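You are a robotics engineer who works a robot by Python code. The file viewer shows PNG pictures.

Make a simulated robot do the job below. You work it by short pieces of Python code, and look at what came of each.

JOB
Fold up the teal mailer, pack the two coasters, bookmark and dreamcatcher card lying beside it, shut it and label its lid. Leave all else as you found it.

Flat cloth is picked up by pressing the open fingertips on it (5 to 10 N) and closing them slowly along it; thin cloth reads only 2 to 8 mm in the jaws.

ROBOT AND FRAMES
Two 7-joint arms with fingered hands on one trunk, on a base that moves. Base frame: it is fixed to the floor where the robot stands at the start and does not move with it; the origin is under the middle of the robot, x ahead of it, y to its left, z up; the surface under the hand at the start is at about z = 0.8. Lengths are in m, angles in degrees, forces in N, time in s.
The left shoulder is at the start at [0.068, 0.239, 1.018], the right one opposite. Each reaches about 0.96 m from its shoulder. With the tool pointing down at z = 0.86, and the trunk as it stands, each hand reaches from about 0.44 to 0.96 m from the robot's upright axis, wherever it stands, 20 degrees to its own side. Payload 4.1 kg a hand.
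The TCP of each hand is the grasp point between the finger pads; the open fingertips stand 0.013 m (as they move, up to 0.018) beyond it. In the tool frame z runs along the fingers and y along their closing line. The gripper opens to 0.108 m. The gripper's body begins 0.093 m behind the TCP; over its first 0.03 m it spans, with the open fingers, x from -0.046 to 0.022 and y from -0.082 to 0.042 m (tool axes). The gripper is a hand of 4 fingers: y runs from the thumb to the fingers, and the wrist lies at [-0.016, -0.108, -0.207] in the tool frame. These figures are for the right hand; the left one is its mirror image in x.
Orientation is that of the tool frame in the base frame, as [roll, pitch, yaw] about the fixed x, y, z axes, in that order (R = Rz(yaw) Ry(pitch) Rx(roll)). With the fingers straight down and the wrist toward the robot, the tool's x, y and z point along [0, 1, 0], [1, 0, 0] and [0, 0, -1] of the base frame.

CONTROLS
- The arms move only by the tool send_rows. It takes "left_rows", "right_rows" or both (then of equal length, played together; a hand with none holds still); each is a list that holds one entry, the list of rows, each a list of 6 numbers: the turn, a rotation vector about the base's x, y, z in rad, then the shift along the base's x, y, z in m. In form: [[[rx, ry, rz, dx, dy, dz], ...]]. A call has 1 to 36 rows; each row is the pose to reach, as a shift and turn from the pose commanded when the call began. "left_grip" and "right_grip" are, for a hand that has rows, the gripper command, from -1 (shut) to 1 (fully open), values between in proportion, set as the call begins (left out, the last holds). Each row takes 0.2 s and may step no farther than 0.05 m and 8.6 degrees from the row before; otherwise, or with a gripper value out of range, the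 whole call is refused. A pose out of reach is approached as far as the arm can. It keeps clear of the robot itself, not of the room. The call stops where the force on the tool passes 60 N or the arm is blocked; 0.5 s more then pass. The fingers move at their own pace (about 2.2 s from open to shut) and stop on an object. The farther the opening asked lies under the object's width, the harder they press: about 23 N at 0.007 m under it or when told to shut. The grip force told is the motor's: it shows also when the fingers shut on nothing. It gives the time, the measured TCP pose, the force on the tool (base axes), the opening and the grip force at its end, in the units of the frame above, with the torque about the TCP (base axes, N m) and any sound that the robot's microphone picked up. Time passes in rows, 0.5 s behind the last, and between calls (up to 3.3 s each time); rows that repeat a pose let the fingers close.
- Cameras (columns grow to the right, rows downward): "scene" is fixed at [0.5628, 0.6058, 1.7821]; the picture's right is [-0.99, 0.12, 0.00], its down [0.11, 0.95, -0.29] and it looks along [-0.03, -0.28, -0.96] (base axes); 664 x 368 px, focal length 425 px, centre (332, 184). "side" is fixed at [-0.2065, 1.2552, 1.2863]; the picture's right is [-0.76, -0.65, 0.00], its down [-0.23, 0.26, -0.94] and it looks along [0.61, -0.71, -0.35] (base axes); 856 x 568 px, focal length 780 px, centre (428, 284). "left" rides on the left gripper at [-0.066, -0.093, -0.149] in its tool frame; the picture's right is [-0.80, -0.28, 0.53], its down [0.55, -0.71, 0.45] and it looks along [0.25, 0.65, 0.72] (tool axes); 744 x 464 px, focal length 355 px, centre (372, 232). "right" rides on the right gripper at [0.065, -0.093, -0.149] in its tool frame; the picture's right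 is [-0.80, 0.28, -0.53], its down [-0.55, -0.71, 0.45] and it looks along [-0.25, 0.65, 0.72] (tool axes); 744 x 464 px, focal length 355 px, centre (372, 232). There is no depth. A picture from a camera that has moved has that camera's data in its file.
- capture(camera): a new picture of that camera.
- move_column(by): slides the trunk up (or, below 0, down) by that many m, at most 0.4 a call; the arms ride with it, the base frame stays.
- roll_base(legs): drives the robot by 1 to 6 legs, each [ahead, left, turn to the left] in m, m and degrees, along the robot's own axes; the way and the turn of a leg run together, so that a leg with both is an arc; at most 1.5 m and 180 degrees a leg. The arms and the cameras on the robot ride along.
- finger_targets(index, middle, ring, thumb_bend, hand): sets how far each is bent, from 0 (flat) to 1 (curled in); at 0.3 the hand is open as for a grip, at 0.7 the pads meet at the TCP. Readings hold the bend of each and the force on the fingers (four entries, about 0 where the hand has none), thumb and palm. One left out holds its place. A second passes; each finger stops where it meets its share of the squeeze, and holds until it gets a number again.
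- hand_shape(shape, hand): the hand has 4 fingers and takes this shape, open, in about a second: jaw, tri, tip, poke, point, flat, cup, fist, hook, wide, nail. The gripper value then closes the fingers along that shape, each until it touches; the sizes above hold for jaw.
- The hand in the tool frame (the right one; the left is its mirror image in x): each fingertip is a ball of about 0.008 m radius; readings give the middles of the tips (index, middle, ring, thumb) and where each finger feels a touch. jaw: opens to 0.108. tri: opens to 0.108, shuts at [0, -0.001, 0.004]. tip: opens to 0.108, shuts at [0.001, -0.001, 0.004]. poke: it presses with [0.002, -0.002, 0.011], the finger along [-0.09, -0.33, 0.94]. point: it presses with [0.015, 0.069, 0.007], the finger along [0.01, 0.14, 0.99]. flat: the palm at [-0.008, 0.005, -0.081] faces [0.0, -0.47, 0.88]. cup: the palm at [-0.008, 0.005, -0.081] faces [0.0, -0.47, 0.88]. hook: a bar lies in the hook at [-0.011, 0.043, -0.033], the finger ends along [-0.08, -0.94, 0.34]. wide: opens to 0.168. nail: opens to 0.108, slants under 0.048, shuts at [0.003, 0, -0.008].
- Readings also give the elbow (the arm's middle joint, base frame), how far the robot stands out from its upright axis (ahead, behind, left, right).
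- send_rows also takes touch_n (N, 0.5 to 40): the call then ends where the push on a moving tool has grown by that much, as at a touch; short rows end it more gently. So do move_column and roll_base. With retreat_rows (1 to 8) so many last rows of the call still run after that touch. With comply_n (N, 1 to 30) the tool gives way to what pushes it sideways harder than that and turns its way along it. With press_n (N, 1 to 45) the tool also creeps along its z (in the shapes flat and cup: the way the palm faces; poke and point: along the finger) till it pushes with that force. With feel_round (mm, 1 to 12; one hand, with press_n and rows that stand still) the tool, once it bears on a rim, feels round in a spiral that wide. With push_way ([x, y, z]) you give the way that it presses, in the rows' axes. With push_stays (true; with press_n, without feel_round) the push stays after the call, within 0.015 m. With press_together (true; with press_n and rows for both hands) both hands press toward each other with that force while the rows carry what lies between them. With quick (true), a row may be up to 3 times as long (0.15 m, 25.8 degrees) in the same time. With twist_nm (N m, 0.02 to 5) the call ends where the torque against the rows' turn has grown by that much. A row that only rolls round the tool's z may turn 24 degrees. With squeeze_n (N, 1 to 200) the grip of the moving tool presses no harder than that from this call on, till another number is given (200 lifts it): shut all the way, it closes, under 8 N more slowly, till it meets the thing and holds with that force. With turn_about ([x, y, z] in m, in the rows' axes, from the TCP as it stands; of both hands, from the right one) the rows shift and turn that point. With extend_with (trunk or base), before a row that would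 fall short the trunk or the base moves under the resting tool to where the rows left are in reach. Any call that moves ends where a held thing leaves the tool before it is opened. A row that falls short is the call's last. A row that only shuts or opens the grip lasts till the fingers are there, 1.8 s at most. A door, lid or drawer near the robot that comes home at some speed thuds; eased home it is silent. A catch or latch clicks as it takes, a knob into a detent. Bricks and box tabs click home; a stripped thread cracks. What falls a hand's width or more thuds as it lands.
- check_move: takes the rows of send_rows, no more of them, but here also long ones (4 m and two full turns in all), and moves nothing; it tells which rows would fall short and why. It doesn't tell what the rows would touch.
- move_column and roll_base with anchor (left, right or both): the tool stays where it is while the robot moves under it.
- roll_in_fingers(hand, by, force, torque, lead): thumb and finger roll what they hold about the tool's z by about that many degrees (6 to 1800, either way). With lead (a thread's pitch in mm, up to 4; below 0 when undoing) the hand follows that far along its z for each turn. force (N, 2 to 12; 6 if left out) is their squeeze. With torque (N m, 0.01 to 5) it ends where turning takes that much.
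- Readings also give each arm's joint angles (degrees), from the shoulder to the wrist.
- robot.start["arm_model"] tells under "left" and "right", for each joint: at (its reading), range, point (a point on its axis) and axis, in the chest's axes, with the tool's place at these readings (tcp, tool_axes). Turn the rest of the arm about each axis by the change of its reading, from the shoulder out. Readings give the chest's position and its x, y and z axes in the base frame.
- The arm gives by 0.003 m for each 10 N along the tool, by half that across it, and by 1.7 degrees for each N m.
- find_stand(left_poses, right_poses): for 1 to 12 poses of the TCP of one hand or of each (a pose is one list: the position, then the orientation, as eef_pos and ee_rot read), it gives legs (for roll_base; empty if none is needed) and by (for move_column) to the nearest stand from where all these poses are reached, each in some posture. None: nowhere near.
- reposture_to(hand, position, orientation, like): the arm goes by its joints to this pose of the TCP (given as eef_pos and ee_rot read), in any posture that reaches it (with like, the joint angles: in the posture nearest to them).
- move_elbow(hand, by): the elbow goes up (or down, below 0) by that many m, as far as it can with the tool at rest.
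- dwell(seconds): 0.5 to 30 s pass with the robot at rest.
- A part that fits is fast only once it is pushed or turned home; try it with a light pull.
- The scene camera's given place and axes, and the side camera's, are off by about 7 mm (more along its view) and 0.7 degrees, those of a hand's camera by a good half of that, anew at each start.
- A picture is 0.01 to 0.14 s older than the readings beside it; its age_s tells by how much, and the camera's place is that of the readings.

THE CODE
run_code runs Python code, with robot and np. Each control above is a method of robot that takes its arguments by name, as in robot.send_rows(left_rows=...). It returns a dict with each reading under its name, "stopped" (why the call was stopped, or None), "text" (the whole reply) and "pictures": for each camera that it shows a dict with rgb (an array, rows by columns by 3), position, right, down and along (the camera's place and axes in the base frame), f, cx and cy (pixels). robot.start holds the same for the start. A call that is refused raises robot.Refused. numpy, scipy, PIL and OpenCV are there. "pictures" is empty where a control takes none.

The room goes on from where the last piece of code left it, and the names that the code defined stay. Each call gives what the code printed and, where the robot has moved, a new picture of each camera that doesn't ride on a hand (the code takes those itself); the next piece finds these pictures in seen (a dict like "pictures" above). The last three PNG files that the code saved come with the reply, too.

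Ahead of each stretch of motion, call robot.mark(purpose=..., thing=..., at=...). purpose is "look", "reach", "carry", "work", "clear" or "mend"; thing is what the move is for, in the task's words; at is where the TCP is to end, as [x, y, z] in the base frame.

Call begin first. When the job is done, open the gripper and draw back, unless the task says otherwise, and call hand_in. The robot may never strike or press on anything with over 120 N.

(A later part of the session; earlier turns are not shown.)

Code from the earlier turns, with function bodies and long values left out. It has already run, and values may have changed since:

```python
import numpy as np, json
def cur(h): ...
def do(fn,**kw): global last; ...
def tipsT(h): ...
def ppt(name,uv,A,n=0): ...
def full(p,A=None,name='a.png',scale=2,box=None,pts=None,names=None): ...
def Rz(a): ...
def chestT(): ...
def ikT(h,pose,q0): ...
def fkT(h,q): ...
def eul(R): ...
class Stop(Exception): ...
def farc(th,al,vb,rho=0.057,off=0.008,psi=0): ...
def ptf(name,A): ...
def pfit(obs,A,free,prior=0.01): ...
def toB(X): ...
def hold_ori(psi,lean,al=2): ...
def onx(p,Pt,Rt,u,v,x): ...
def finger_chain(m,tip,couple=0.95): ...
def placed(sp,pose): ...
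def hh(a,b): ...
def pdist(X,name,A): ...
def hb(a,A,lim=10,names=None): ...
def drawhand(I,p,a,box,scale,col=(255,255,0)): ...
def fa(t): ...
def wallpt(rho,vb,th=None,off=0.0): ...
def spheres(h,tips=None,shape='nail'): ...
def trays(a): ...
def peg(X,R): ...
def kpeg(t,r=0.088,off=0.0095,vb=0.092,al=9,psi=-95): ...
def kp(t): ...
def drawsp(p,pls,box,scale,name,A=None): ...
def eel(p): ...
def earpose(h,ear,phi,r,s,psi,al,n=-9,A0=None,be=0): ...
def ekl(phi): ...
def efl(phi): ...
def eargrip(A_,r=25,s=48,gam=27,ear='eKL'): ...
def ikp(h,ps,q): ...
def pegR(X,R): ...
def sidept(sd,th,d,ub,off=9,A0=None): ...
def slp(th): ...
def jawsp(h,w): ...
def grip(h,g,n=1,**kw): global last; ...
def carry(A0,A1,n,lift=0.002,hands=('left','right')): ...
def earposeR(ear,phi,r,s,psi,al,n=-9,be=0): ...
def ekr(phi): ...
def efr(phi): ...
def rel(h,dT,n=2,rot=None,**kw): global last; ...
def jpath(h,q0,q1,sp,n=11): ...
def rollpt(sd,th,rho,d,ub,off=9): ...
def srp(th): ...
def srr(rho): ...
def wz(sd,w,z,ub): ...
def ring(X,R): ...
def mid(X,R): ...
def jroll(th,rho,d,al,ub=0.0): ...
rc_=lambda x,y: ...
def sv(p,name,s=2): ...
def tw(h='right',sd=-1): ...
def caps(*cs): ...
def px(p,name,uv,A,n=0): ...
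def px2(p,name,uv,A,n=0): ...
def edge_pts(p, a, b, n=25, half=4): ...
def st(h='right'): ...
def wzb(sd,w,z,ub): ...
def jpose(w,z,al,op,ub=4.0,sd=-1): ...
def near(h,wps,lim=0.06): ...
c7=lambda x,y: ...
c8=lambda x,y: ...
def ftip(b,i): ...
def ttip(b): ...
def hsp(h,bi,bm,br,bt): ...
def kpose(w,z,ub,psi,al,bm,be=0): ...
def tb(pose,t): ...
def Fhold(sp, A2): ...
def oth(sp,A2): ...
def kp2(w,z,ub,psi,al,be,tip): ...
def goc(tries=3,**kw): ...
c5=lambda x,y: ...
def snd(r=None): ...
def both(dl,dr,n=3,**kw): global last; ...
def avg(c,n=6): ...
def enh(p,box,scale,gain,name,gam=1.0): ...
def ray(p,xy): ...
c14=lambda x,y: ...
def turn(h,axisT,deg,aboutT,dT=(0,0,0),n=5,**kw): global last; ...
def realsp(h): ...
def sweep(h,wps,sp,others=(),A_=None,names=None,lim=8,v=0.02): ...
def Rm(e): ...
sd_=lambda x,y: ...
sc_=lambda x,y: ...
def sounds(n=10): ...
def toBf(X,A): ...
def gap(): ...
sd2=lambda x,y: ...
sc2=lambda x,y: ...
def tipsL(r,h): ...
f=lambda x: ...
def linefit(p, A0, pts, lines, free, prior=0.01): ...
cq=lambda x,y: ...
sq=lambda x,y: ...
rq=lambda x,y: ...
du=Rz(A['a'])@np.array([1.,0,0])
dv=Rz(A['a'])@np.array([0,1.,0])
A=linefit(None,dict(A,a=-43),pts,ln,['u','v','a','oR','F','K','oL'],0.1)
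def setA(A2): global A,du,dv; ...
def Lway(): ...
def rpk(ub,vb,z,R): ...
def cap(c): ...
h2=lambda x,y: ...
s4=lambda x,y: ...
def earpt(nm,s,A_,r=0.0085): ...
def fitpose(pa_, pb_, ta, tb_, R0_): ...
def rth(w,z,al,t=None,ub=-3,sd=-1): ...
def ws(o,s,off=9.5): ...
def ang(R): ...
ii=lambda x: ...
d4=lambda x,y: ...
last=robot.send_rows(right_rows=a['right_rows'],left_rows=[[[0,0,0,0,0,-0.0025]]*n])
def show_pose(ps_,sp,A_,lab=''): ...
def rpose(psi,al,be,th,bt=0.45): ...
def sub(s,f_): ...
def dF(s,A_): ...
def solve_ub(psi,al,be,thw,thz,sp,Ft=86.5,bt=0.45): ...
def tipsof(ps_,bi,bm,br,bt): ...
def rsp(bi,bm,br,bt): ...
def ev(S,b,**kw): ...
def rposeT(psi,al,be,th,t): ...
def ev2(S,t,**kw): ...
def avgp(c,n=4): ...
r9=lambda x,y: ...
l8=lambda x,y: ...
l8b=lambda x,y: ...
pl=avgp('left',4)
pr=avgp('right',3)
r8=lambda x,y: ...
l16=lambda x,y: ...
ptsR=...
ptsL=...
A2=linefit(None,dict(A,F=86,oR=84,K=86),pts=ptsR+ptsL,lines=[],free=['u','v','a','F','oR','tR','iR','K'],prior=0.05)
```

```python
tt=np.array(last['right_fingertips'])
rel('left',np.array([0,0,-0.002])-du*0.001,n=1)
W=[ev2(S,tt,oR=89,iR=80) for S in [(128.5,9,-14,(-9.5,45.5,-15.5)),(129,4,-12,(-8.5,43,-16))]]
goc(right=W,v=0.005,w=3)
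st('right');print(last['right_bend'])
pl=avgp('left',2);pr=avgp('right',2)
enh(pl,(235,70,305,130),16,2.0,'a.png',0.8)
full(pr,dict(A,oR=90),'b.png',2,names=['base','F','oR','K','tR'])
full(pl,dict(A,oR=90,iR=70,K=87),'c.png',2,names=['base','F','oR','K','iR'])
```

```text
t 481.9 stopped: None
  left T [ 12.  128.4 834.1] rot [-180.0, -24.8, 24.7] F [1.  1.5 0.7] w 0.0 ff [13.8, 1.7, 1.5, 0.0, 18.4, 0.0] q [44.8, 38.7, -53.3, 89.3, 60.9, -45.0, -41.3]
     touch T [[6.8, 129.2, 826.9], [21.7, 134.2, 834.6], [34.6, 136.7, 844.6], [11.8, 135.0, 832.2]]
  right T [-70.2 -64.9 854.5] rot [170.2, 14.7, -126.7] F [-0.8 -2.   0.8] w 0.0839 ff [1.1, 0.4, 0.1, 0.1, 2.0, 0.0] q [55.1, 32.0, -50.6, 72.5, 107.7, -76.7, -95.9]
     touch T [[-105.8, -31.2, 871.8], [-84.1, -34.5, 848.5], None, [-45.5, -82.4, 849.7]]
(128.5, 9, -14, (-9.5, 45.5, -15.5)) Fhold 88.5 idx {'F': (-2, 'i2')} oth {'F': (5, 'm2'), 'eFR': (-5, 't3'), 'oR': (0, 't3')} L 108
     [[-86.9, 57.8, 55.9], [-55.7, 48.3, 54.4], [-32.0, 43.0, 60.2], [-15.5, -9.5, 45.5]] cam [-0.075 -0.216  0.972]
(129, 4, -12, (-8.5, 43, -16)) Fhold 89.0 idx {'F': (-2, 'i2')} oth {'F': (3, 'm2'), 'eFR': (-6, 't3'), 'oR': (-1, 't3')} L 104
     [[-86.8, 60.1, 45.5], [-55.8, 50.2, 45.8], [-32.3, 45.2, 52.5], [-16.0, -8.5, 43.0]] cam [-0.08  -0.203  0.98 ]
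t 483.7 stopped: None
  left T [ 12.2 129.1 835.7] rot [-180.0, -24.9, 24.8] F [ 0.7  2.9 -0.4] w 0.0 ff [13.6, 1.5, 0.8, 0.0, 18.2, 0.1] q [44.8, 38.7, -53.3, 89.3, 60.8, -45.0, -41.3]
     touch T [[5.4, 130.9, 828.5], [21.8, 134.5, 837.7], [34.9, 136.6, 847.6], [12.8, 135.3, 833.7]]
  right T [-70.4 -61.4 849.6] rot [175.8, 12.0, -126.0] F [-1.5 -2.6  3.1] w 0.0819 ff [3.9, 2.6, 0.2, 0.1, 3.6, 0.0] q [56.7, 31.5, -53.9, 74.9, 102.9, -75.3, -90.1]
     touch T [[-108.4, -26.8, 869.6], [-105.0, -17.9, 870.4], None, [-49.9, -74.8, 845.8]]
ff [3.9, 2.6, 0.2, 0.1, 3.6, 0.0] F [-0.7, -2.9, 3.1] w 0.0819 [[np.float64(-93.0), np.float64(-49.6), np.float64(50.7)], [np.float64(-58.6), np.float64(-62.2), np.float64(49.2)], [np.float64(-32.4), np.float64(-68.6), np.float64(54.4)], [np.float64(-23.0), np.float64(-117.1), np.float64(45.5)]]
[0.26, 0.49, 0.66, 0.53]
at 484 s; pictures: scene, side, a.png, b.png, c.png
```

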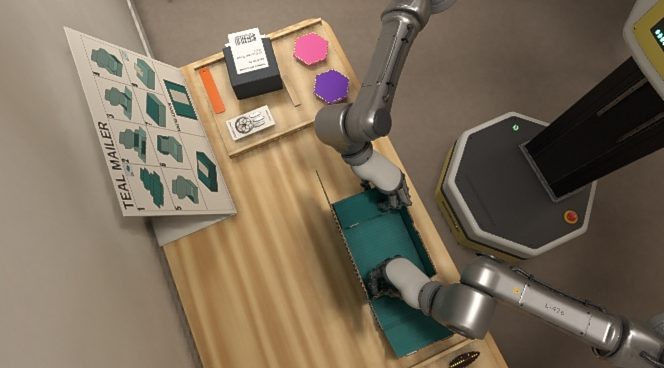

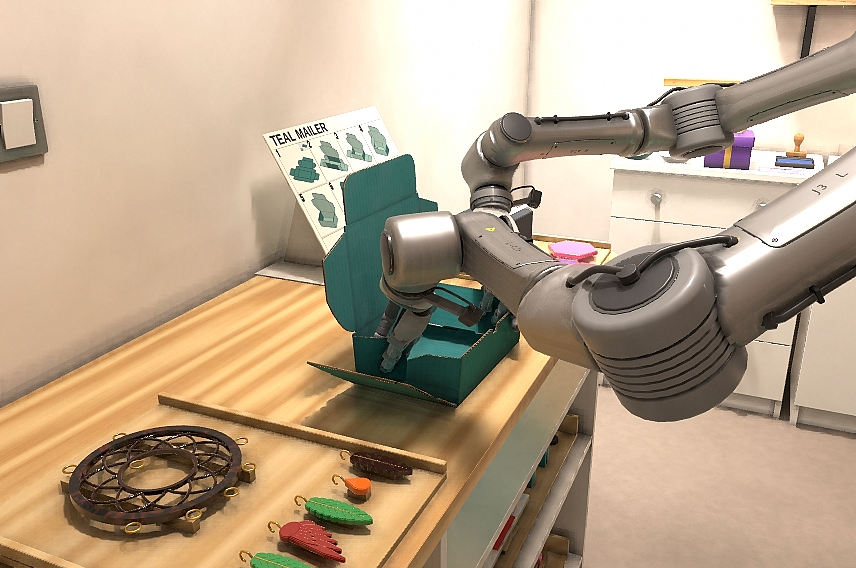

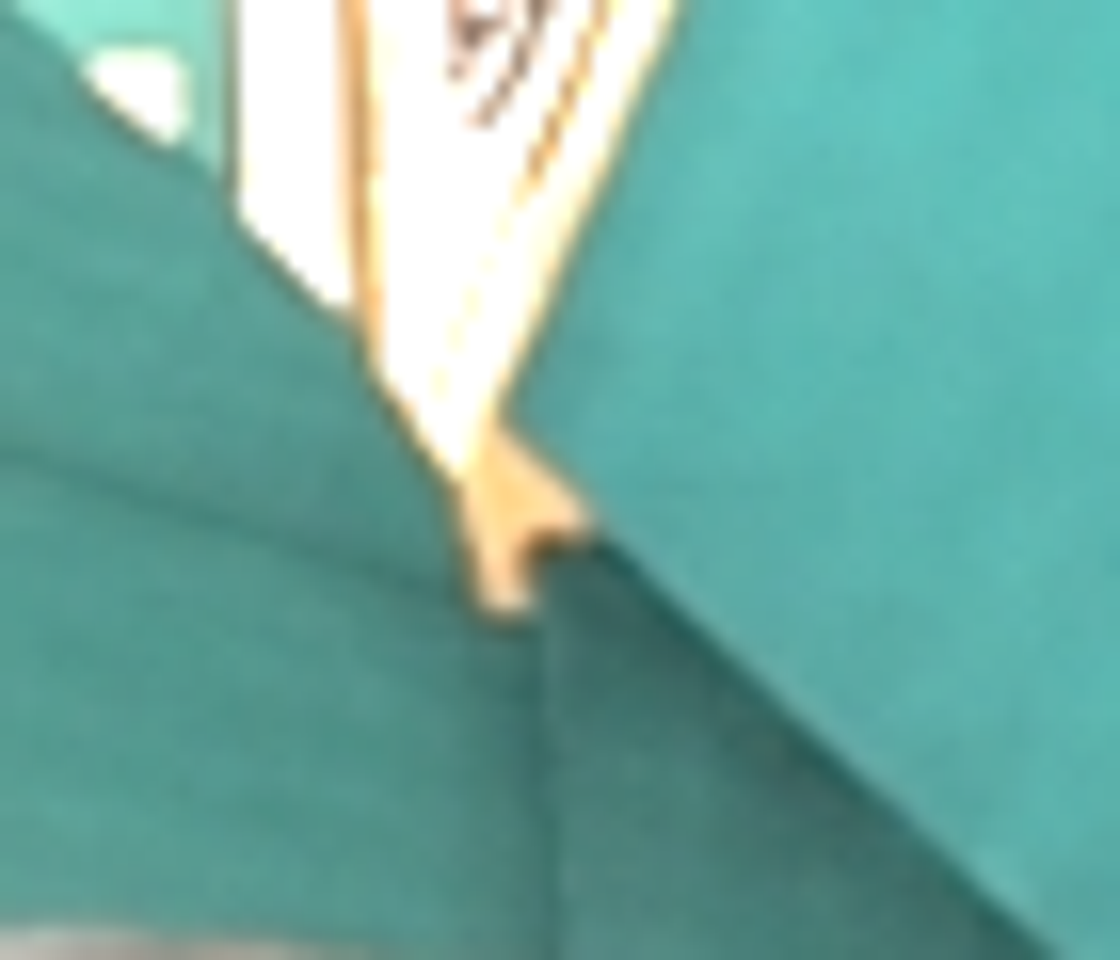

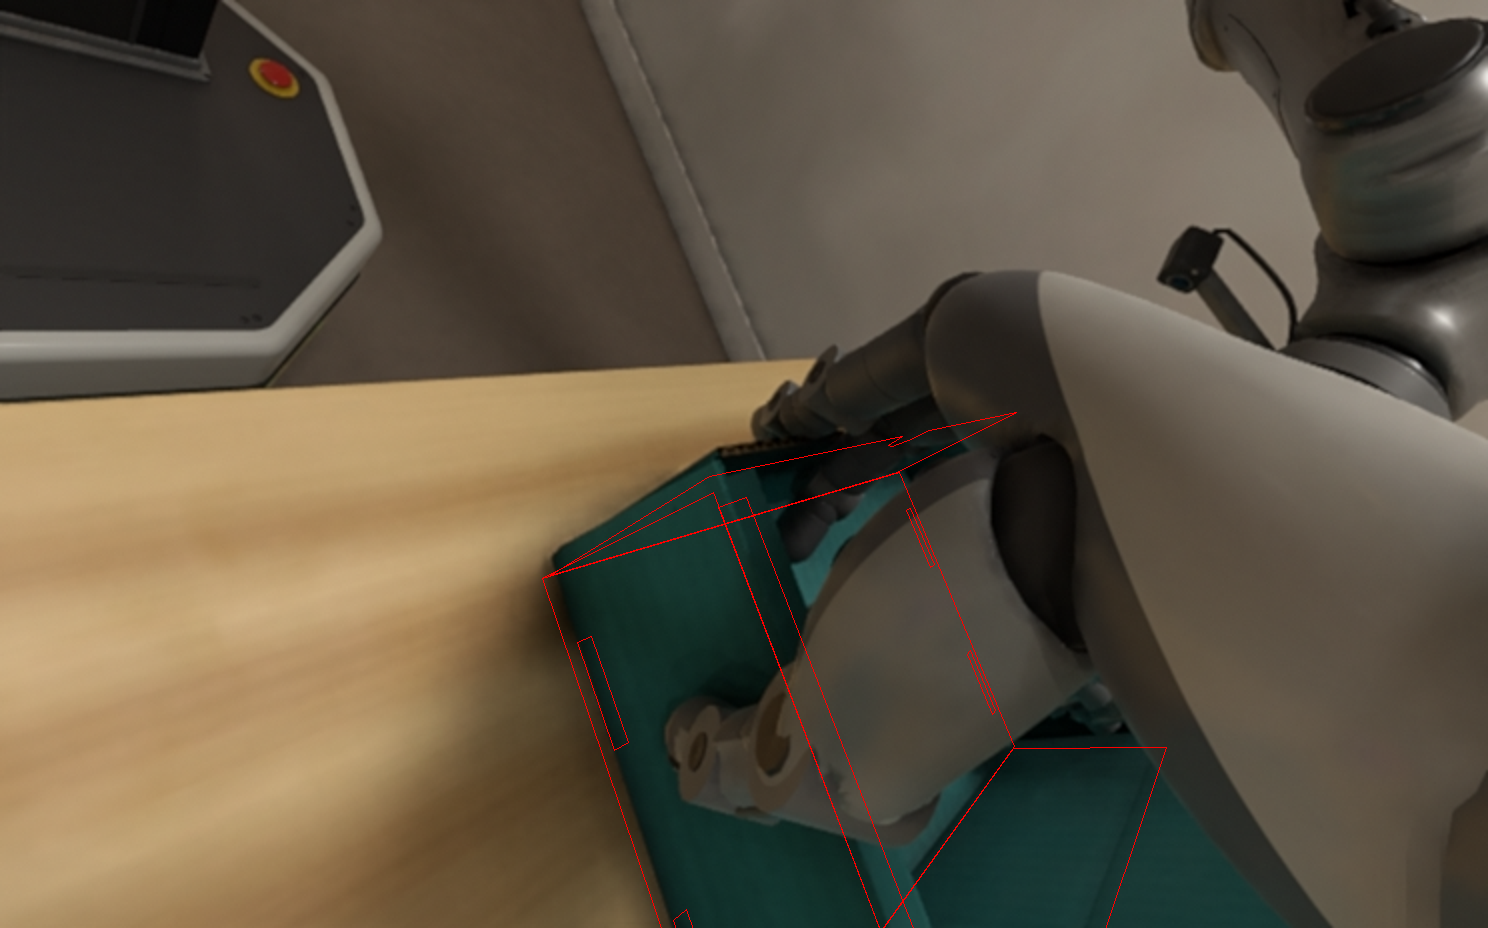

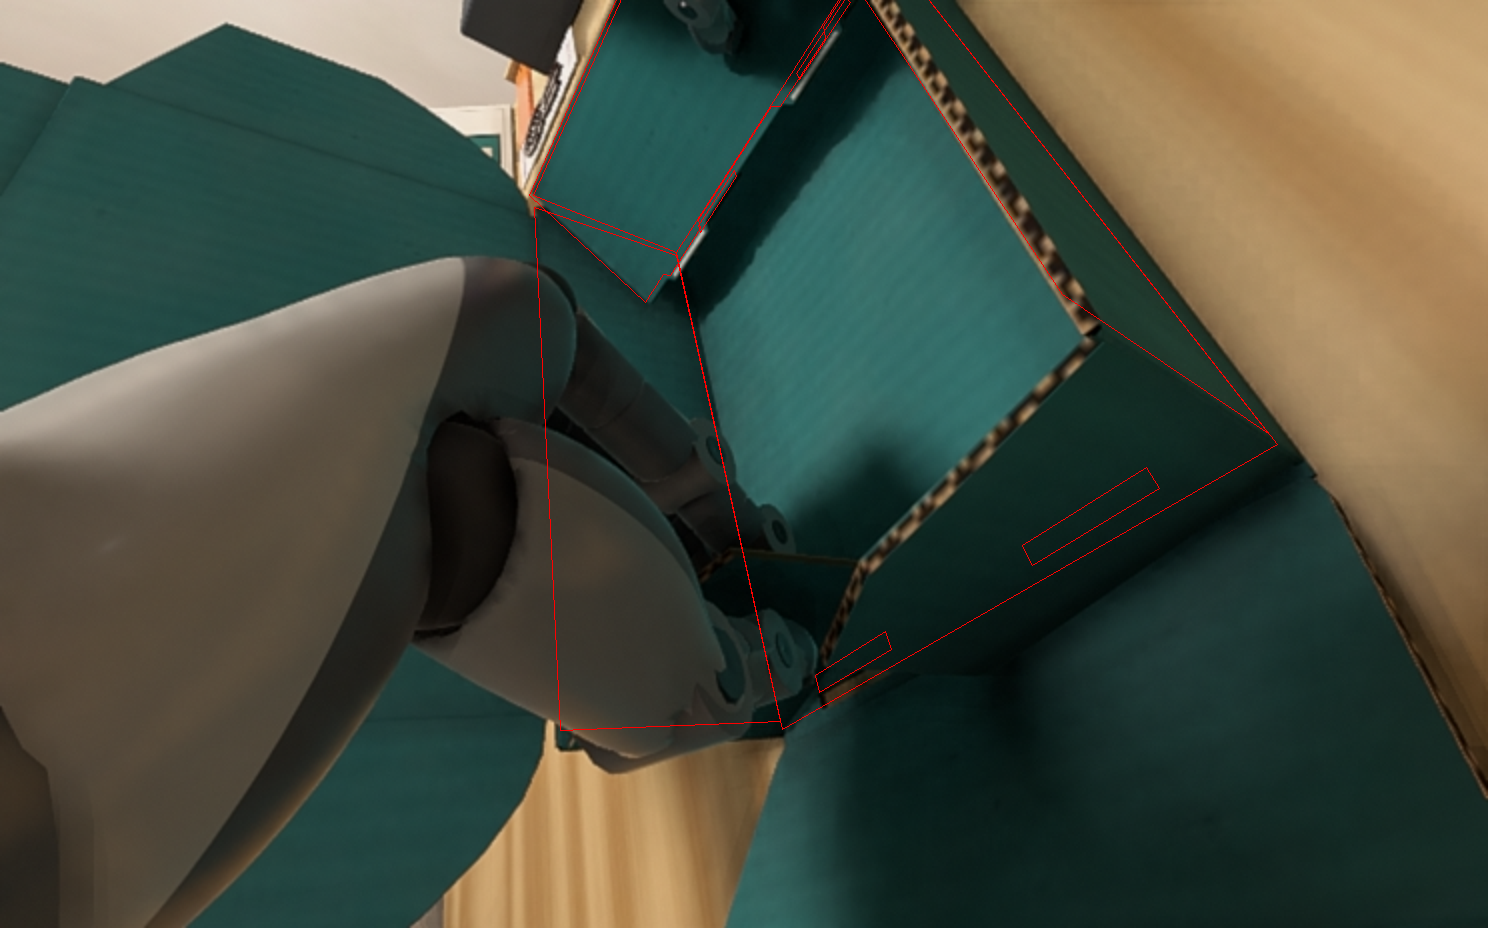

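```python
do('finger_targets',hand='right',index=0.05,middle=0.7,ring=0.76)
st('right');print(last['right_bend'],last['right_fingertips'])
pl=avgp('left',2);pr=avgp('right',2)
full(pr,dict(A,oR=90),'b.png',2,names=['base','F','oR','K','tR'])
full(pl,dict(A,oR=90,iR=80,tR=70,K=87),'c.png',2,names=['base','F','oR','K','iR'])
```

```text
t 485.1 stopped: None
  left T [ 12.2 128.8 835.8] rot [-180.0, -24.9, 24.7] F [1.2 0.7 0.6] w 0.0 ff [13.4, 2.2, 1.5, 0.0, 18.1, 0.0] q [44.8, 38.7, -53.3, 89.3, 60.9, -45.0, -41.3]
     touch T [[6.2, 130.1, 828.4], [21.8, 134.3, 837.2], [35.0, 136.9, 846.3], [11.7, 134.8, 832.9]]
  right T [-71.8 -59.4 849. ] rot [175.9, 12.0, -125.9] F [ 0.4 -0.2  0.5] w 0.1001 ff [0.0, 0.4, 0.1, 0.1, 0.8, 0.1] q [56.6, 31.5, -54.1, 75.1, 102.7, -75.2, -90.0]
     touch T [None, [-77.5, -39.4, 837.6], None, [-46.7, -76.5, 845.8]]
ff [0.0, 0.4, 0.1, 0.1, 0.8, 0.1] F [0.4, -0.1, 0.5] w 0.1001 [[np.float64(-104.2), np.float64(-39.7), np.float64(56.9)], [np.float64(-50.4), np.float64(-71.6), np.float64(45.7)], [np.float64(-21.9), np.float64(-84.0), np.float64(65.3)], [np.float64(-20.7), np.float64(-118.9), np.float64(45.2)]]
[0.18, 0.6, 0.76, 0.48] [[0.0095, 0.0799, -0.0054], [-0.0095, 0.0203, 0.0058], [-0.0276, -0.006, -0.0123], [-0.0029, -0.0349, 0.001]]
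at 485 s; pictures: scene, side, b.png, c.png
```

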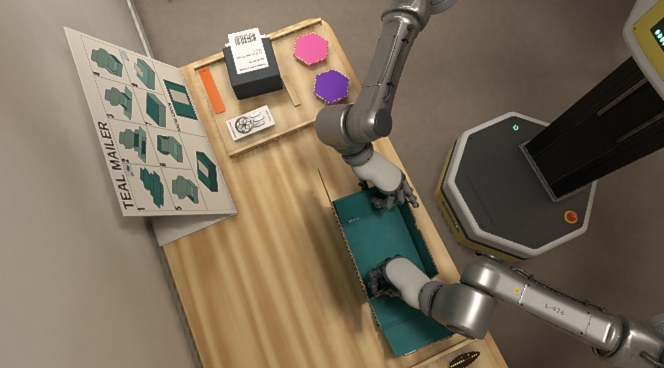

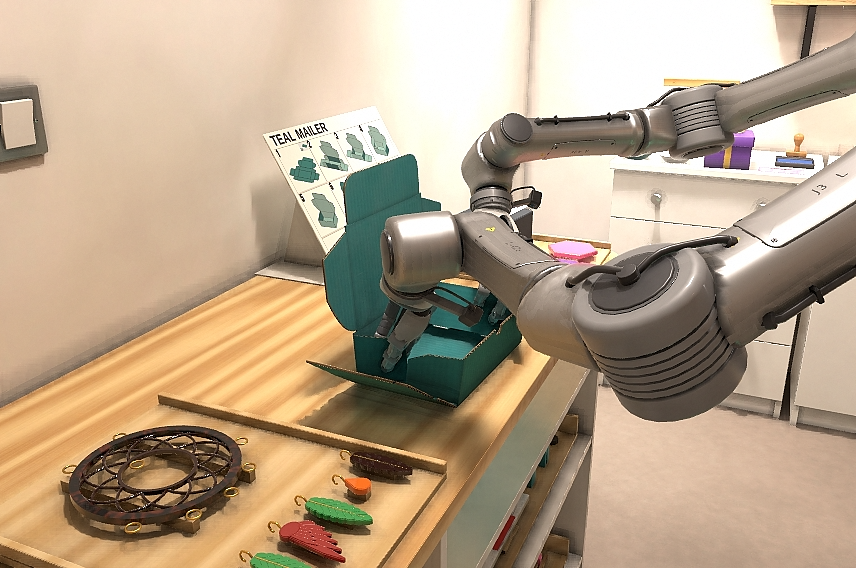

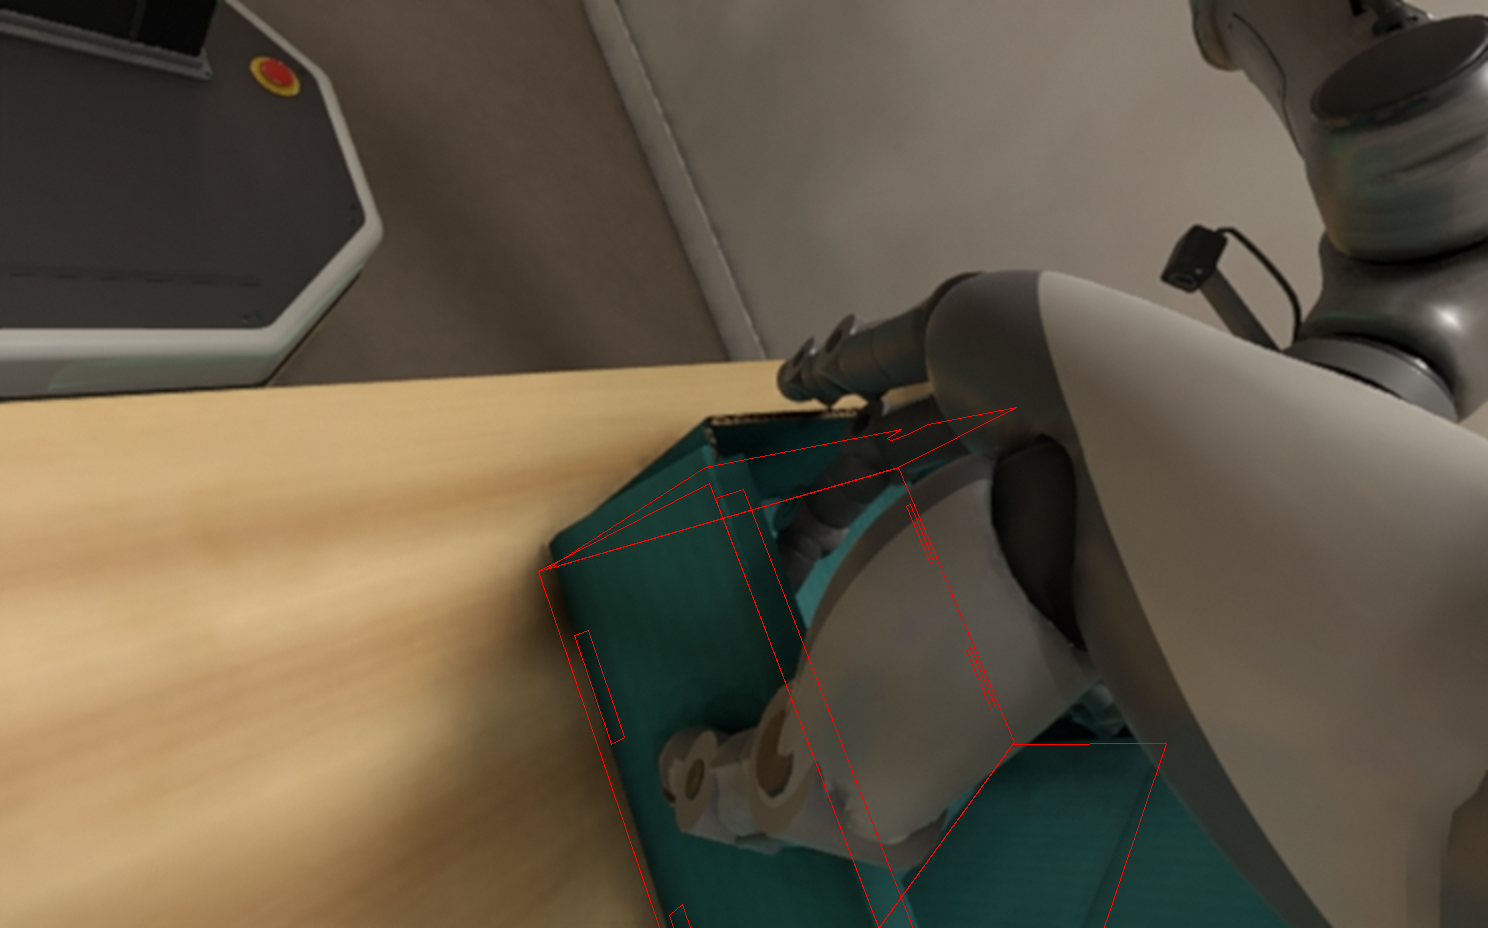

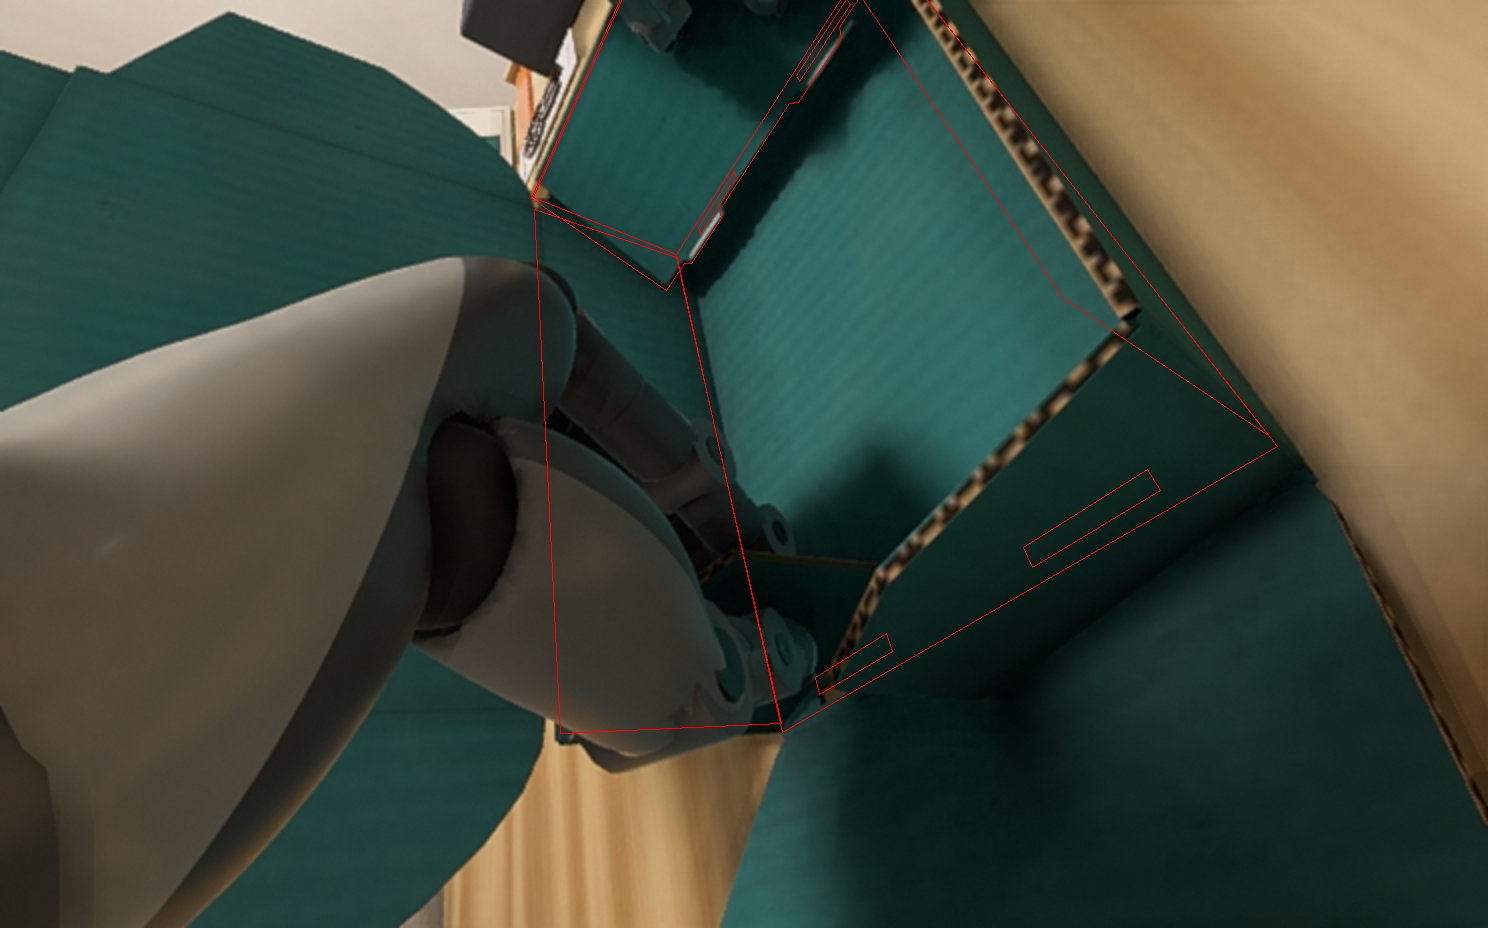

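```python
ptsR=[('base',(-74,-113),-1,h2(552,545),pr),('oR',(-74,-183),-1,h2(702,445),pr),('tR',(-70.5,-190),-1,h2(742,455),pr),('F',(-142.5,-110.5),0,h2(710,421),pr)]
ptsL=[('iR',(67.5,-256.5),-1.3,h2(665,283),pl),('iR',(70.5,-190),-1.3,h2(537,184),pl),('F',(-142.5,110.5),0,h2(1135,317),pl),('K',(142.5,110.5),0,h2(560,741),pl),('base',(74,113),0,h2(783,736),pl),('base',(-74,113),0,h2(1313,478),pl)]
A2=linefit(None,dict(A,F=85,oR=88,K=86,iR=80),pts=ptsR+ptsL,lines=[],free=['u','v','a','F','oR','tR','iR','K'],prior=0.05)
setA(A2);print([toBf(x,A2) for x in tipsT('right')],toBf(ppt('iR',(0,-256.5),A2),A2),toBf(ppt('iR',(0,-190),A2),A2))
tt=np.array(last['right_fingertips']);t2=tt.copy();t2[0]=[0.011,0.106,-0.018];t2[1]=[-0.010,0.008,0.003]
X,R=cur('right');print(ang(Rz(-A['a'])@R))
for S in [(130,9,-6,(-10,45,-15)),(127,13,0,(-10,45,-15)),(112,13,0,(-10,45,-14)),(95,10,0,(-10,42,-12))]: ev2(S,t2)
```

```text
{'u': np.float64(-28.0), 'v': np.float64(38.7), 'a': np.float64(-3.5), 'F': np.float64(83.7), 'oR': np.float64(86.6), 'tR': np.float64(70.2), 'iR': np.float64(77.3), 'K': np.float64(86.5)} res [-0.7 -2.5  0.7  1.7 -0.7 -0.5 -0.1 -1.1  0.6  0.6 -0.7 -1.  -1.2 -0.8
  1.1  1.7  2.2  2.6 -0.4  0.6]
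[array([-98.3,  65. ,  56.9]), array([-43.6,  34.7,  45.7]), array([-14.8,  23.2,  65.3]), array([-12.5, -11.6,  45.2])] [ 0.  41.3 18.8] [ 0.   2.2 72.6]
(132, 4, -12)
(130, 9, -6, (-10, 45, -15)) Fhold None idx {} oth {'eFR': (-5, 't3'), 'oR': (-1, 't3'), 'iR': (-1, 'm3')} L 103
     [[-116.4, 82.7, 84.1], [-37.4, 26.9, 50.5], [-14.6, 24.9, 65.1], [-15.0, -10.0, 45.0]] cam [-0.065 -0.202  0.982]
(127, 13, 0, (-10, 45, -15)) Fhold None idx {} oth {'eFR': (-5, 't3'), 'dR': (-8, 'wrist'), 'oR': (-1, 't3'), 'iR': (1, 'm3')} L 100
     [[-106.2, 87.9, 95.2], [-34.8, 28.0, 52.7], [-10.4, 25.0, 64.5], [-15.0, -10.0, 45.0]] cam [-0.054 -0.201  0.984]
(112, 13, 0, (-10, 45, -14)) Fhold None idx {} oth {'eFR': (-5, 't3'), 'oR': (-1, 't3'), 'iR': (3, 'r3')} L 75
     [[-76.7, 108.1, 95.2], [-23.2, 31.8, 52.7], [-0.5, 22.6, 64.5], [-14.0, -10.0, 45.0]] cam [-0.083 -0.196  0.984]
(95, 10, 0, (-10, 42, -12)) Fhold None idx {} oth {'eFR': (-5, 't3'), 'oR': (-1, 't3'), 'iR': (-3, 'r3')} L 41
     [[-37.7, 123.7, 85.2], [-8.6, 33.1, 47.5], [10.3, 18.2, 60.1], [-12.0, -10.0, 42.0]] cam [-0.113 -0.174  0.986]
at 485 s; pictures: none, as the robot has not moved
```

```python
W=[rposeT(*S,t2) for S in [(131,13,-11,(-10,45,-13)),(115,14,-8,(-10,44,-13)),(96,8,0,(-10,38,-13))]]
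goc(right=W,v=0.015,w=5)
st('right');print(last['right_bend'])
do('finger_targets',hand='right',index=0.7,middle=0.7,ring=0.7)
st('right');print(last['right_bend'],last['right_fingertips'])
pl=avgp('left',2);pr=avgp('right',2)
full(pr,A,'b.png',2,names=['base','F','oR','K','tR'])
full(pl,A,'c.png',2,names=['base','F','oR','K','iR'])
```

```text
t 487.9 stopped: None
  left T [ 10.7 127.3 835.5] rot [-180.0, -24.9, 24.7] F [1.  1.6 0.9] w 0.0 ff [13.0, 2.2, 2.1, 0.0, 18.0, 0.0] q [44.9, 38.7, -53.3, 89.3, 61.0, -45.1, -41.4]
     touch T [[4.6, 128.9, 828.5], [20.6, 131.4, 836.4], [33.1, 133.6, 846.8], [10.5, 133.7, 832.6]]
  right T [-52.1 -49.1 845.6] rot [172.1, 0.2, -160.5] F [-1.6 -3.2  3.5] w 0.1203 ff [0.1, 0.5, 3.3, 0.0, 6.0, 0.1] q [54.9, 33.5, -55.8, 78.3, 98.1, -58.7, -54.6]
     touch T [None, [-44.2, -51.8, 839.2], [-21.0, -57.6, 848.6], [-45.7, -77.1, 839.3]]
ff [0.1, 0.5, 3.3, 0.0, 6.0, 0.1] F [-0.6, -3.5, 3.5] w 0.1203 [[np.float64(-40.5), np.float64(2.8), np.float64(75.6)], [np.float64(-9.8), np.float64(-85.2), np.float64(41.5)], [np.float64(10.0), np.float64(-92.4), np.float64(55.0)], [np.float64(-12.1), np.float64(-123.6), np.float64(39.2)]]
[0.05, 0.71, 0.75, 0.48]
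t 489.2 stopped: None
  left T [ 10.8 127.7 835.5] rot [-180.0, -24.8, 24.7] F [1.1 1.5 1.2] w 0.0 ff [13.9, 2.0, 1.9, 0.0, 18.9, 0.0] q [44.8, 38.8, -53.2, 89.4, 60.9, -45.1, -41.2]
     touch T [[4.0, 129.1, 829.0], [21.2, 132.4, 838.6], [33.3, 136.1, 847.0], [11.7, 132.8, 832.9]]
  right T [-52.6 -49.1 843.4] rot [172.0, 0.0, -160.5] F [-0.7 -0.9  0.5] w 0.0805 ff [0.0, 2.4, 0.0, 0.1, 3.5, 0.0] q [54.7, 33.4, -55.7, 78.1, 98.2, -58.6, -55.0]
     touch T [None, [-43.2, -51.2, 836.8], None, [-47.3, -75.7, 839.4]]
ff [0.0, 2.4, 0.0, 0.1, 3.5, 0.0] F [-0.4, -1.1, 0.5] w 0.0805 [[np.float64(-43.9), np.float64(-32.1), np.float64(47.0)], [np.float64(-9.8), np.float64(-83.8), np.float64(38.8)], [np.float64(10.0), np.float64(-79.2), np.float64(44.0)], [np.float64(-12.7), np.float64(-121.1), np.float64(38.0)]]
[0.32, 0.71, 0.7, 0.48] [[0.0184, 0.0594, 0.0037], [-0.01, 0.0037, 0.0042], [-0.0301, 0.0069, -0.0006], [-0.0031, -0.0328, -0.0002]]
at 489 s; pictures: scene, side, b.png, c.png
```

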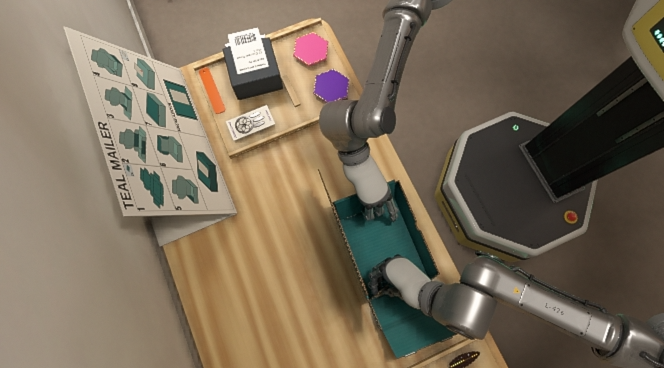

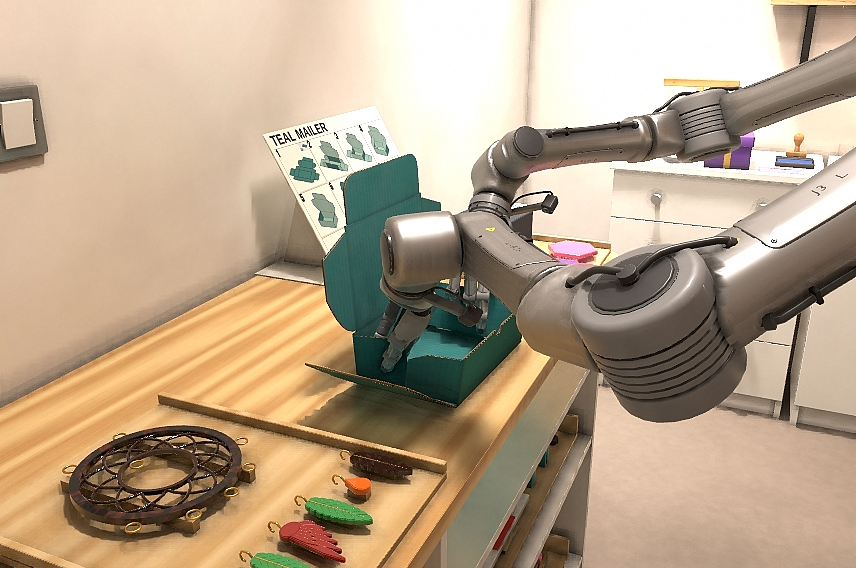

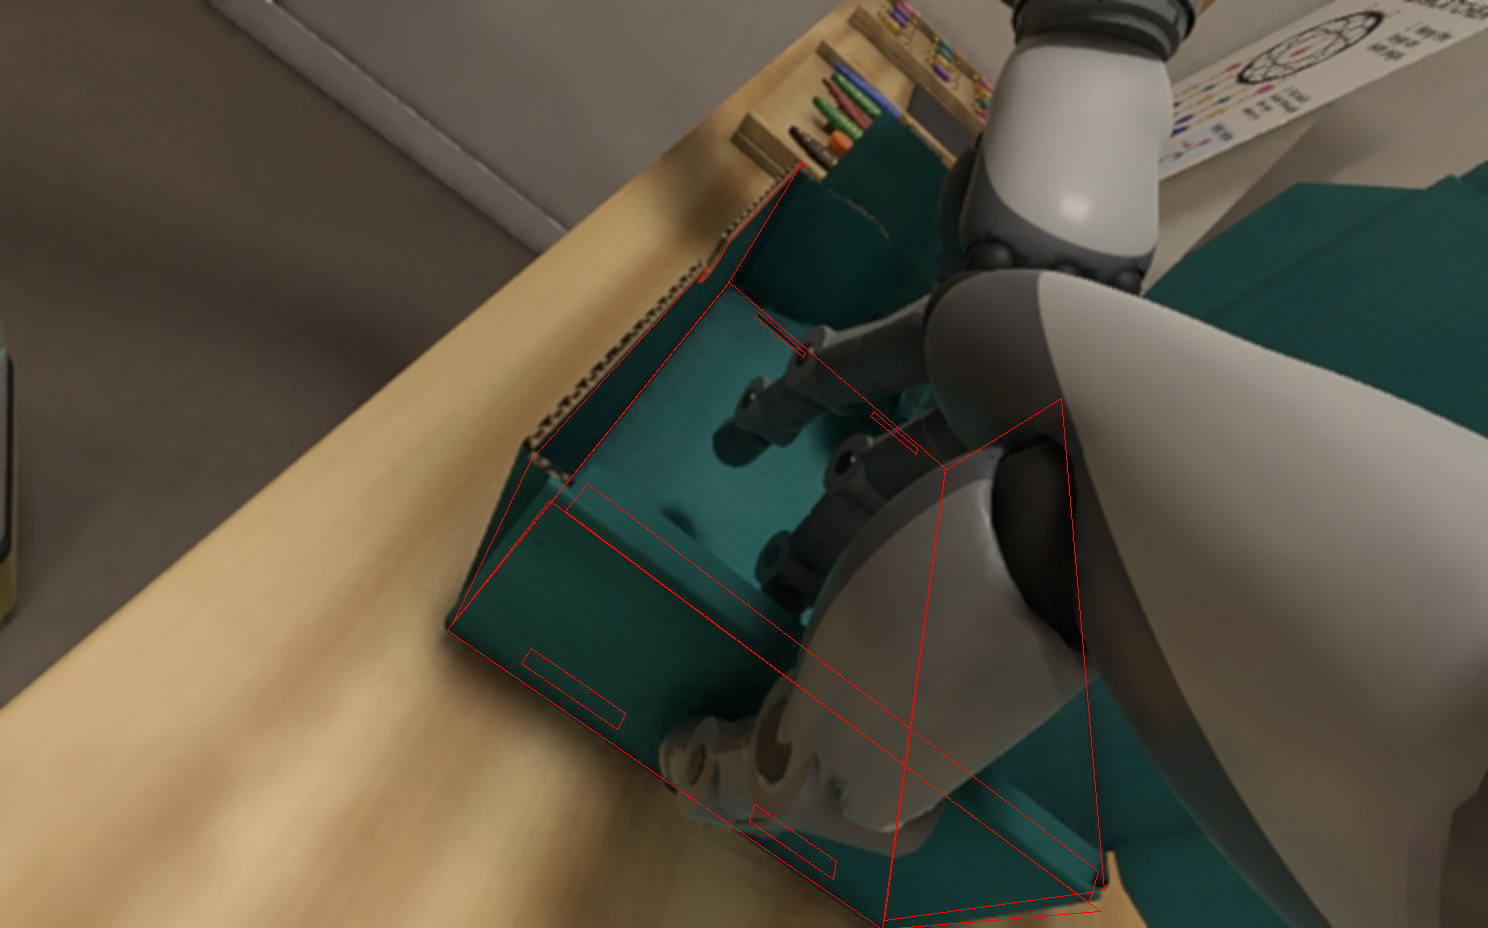

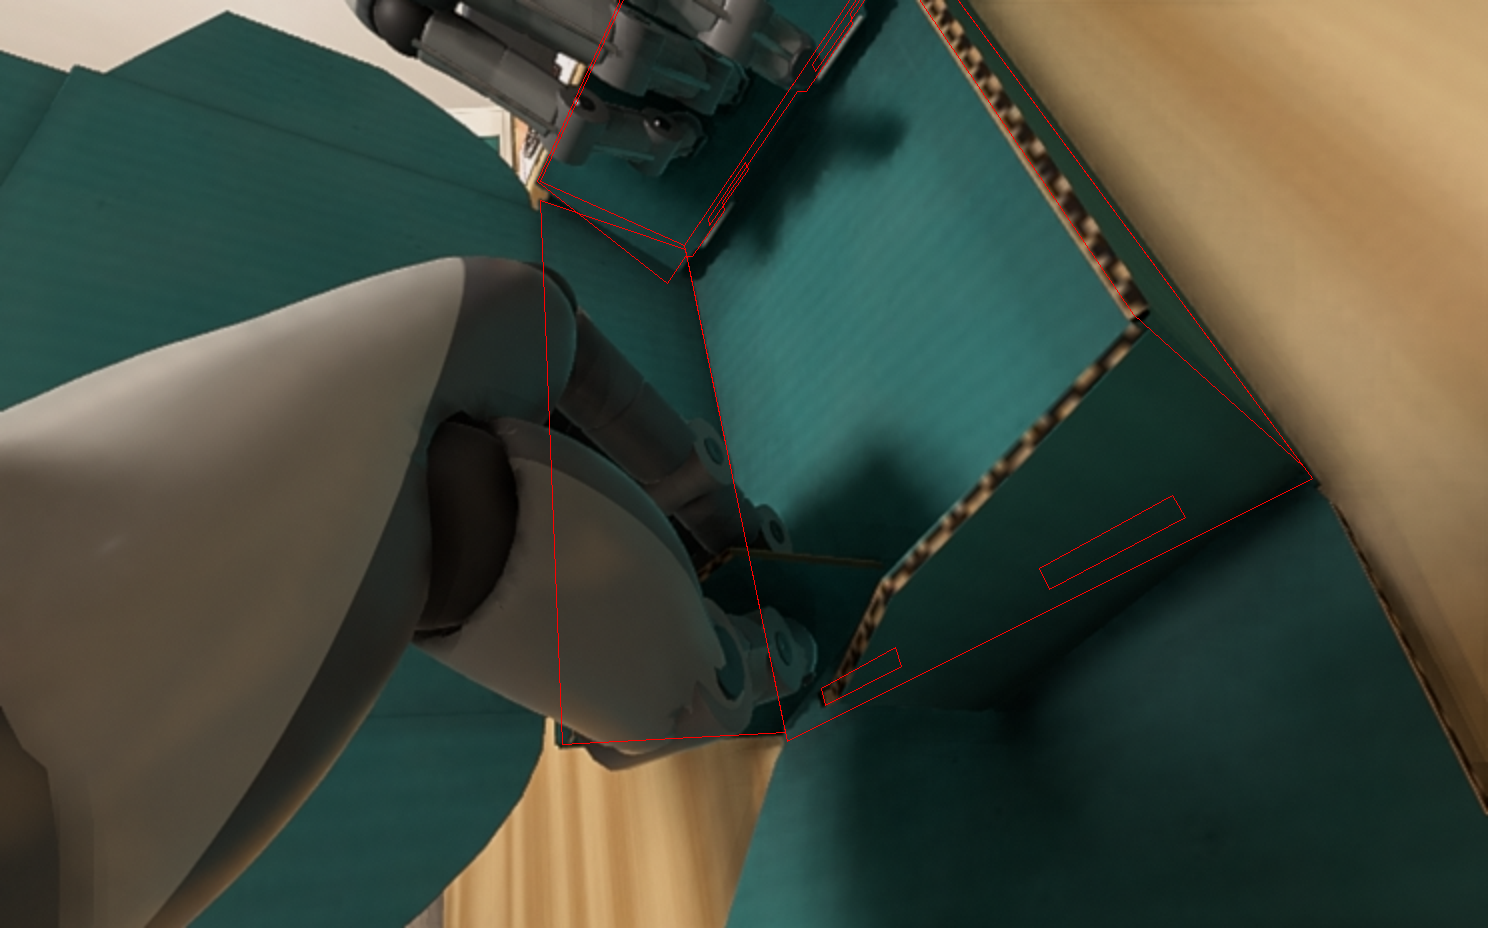

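```python
tt=np.array(last['right_fingertips'])
goc(right=[rposeT(92,1,0,(-9.5,24,-10),tt)],v=0.008,w=4)
st('right');print(last['right_bend'],last['right_fingertips'])
X,R=cur('right');w0=toBf(X,A);print(w0)
rel('right',-dv*(w0[1]-4.0)/1000+np.array([0,0,0.003]),n=5,right_grip=-1)
st('right');print(last['right_bend'],last['right_fingertips'])
pl=avgp('left',3);pr=avgp('right',2)
full(pr,dict(A,oR=90),'b.png',2,names=['base','F','oR','K','tR'])
enh(pl,(240,0,460,170),6,2.5,'c.png',0.7)
```

```text
t 490.6 stopped: stopped in row 4 (right hand): the held thing left the tool; the commanded pose is now the measured one
  left T [ 10.6 127.  835.4] rot [180.0, -24.9, 24.6] F [-0.8  0.2  2.2] w 0.0 ff [12.5, 2.1, 2.7, 0.1, 17.4, 0.0] q [44.9, 38.8, -53.3, 89.5, 60.9, -45.1, -41.3]
     touch T [[4.7, 128.1, 827.8], [20.7, 131.1, 837.6], [33.2, 135.1, 846.8], [10.3, 133.0, 833.7]]
  right T [-49.5 -50.2 835.6] rot [175.0, -0.3, -162.0] F [0.5 1.1 1. ] w 0.0418 ff [0.0, 1.0, 0.0, 0.1, 1.2, 0.0] q [55.5, 33.0, -57.8, 78.2, 95.0, -58.0, -50.8]
     touch T [None, [-41.4, -49.6, 826.7], None, [-45.0, -77.7, 829.9]]
t 491.9 stopped: stopped in row 3 (right hand): the held thing left the tool; the commanded pose is now the measured one
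  left T [ 10.7 127.3 835.5] rot [180.0, -24.9, 24.6] F [0.  1.5 2.3] w 0.0 ff [14.0, 2.2, 3.1, 0.0, 19.7, 0.0] q [44.9, 38.8, -53.3, 89.5, 60.9, -45.1, -41.3]
     touch T [[4.3, 128.8, 828.0], [20.0, 132.6, 837.3], [34.3, 134.0, 846.9], [10.5, 132.2, 833.7]]
  right T [-46.9 -50.3 827.6] rot [178.8, 0.4, -164.9] F [-0.4 -0.7 -0.2] w 0.0312 ff [0.0, 1.2, 0.0, 0.0, 1.4, 0.0] q [56.1, 32.6, -60.6, 79.4, 89.6, -56.3, -44.3]
     touch T [None, [-37.7, -50.5, 818.5], None, [-44.1, -79.5, 825.5]]
t 493.0 stopped: None
  left T [ 10.1 126.9 836. ] rot [180.0, -24.9, 24.7] F [-0.5 -0.3  1.5] w 0.0 ff [10.0, 3.5, 3.3, 0.1, 16.6, 0.1] q [44.8, 38.8, -53.3, 89.6, 60.8, -45.1, -41.1]
     touch T [[2.1, 128.1, 828.8], [20.9, 131.3, 836.2], [33.2, 134.3, 847.4], [9.8, 132.9, 833.5]]
  right T [-49.5 -48.5 823.8] rot [179.0, -0.1, -164.3] F [ 0.2 -0.2  0.5] w 0.0319 ff [0.0, 1.1, 0.0, 0.0, 1.5, 0.0] q [56.2, 32.2, -60.6, 78.6, 90.2, -56.9, -45.2]
     touch T [None, [-40.7, -48.5, 815.3], None, [-45.7, -78.1, 821.3]]
ff [0.0, 1.1, 0.0, 0.0, 1.5, 0.0] F [0.2, -0.1, 0.5] w 0.0319 [[np.float64(-25.3), np.float64(-82.3), np.float64(18.8)], [np.float64(-7.5), np.float64(-81.0), np.float64(16.3)], [np.float64(13.6), np.float64(-80.2), np.float64(23.5)], [np.float64(-10.5), np.float64(-125.8), np.float64(19.1)]]
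[0.7, 0.69, 0.7, 0.55] [[0.0089, 0.0063, 0.0041], [-0.009, 0.0068, 0.0066], [-0.0301, 0.0069, -0.0006], [-0.0042, -0.0378, 0.003]]
[-16.2  24.7  22.8]
t 494.8 stopped: None
  left T [ 11.6 126.1 836.7] rot [179.9, -25.0, 24.5] F [-2.2 -1.7  3.5] w 0.0 ff [13.0, 4.0, 6.6, 0.0, 21.5, 0.0] q [44.9, 38.8, -53.3, 89.7, 60.9, -45.1, -41.4]
     touch T [[1.9, 129.8, 827.3], [23.2, 131.3, 837.2], [36.5, 131.1, 847.3], [10.6, 132.9, 834.1]]
  right T [-48.3 -67.1 828.1] rot [179.0, -0.2, -164.3] F [ 1.2  2.6 -0.1] w 0.0054 ff [11.7, 7.9, 3.0, 0.0, 19.8, 0.1] q [55.5, 34.2, -59.6, 79.7, 91.2, -57.8, -46.4]
     touch T [[-57.4, -69.9, 824.9], [-38.4, -71.3, 823.1], [-21.4, -72.8, 826.7], [-46.4, -85.4, 826.2]]
ff [11.7, 7.9, 3.0, 0.0, 19.8, 0.1] F [0.4, 2.8, -0.1] w 0.0054 [[np.float64(-22.7), np.float64(-106.7), np.float64(23.7)], [np.float64(-2.5), np.float64(-105.3), np.float64(21.9)], [np.float64(12.7), np.float64(-106.2), np.float64(27.2)], [np.float64(-11.6), np.float64(-131.0), np.float64(24.8)]]
[0.71, 0.71, 0.72, 0.56] [[0.0088, 0.0004, 0.0034], [-0.0115, 0.001, 0.0052], [-0.0266, -0.0004, -0.0002], [-0.0014, -0.0243, 0.0019]]
at 495 s; pictures: scene, side, b.png, c.png
```

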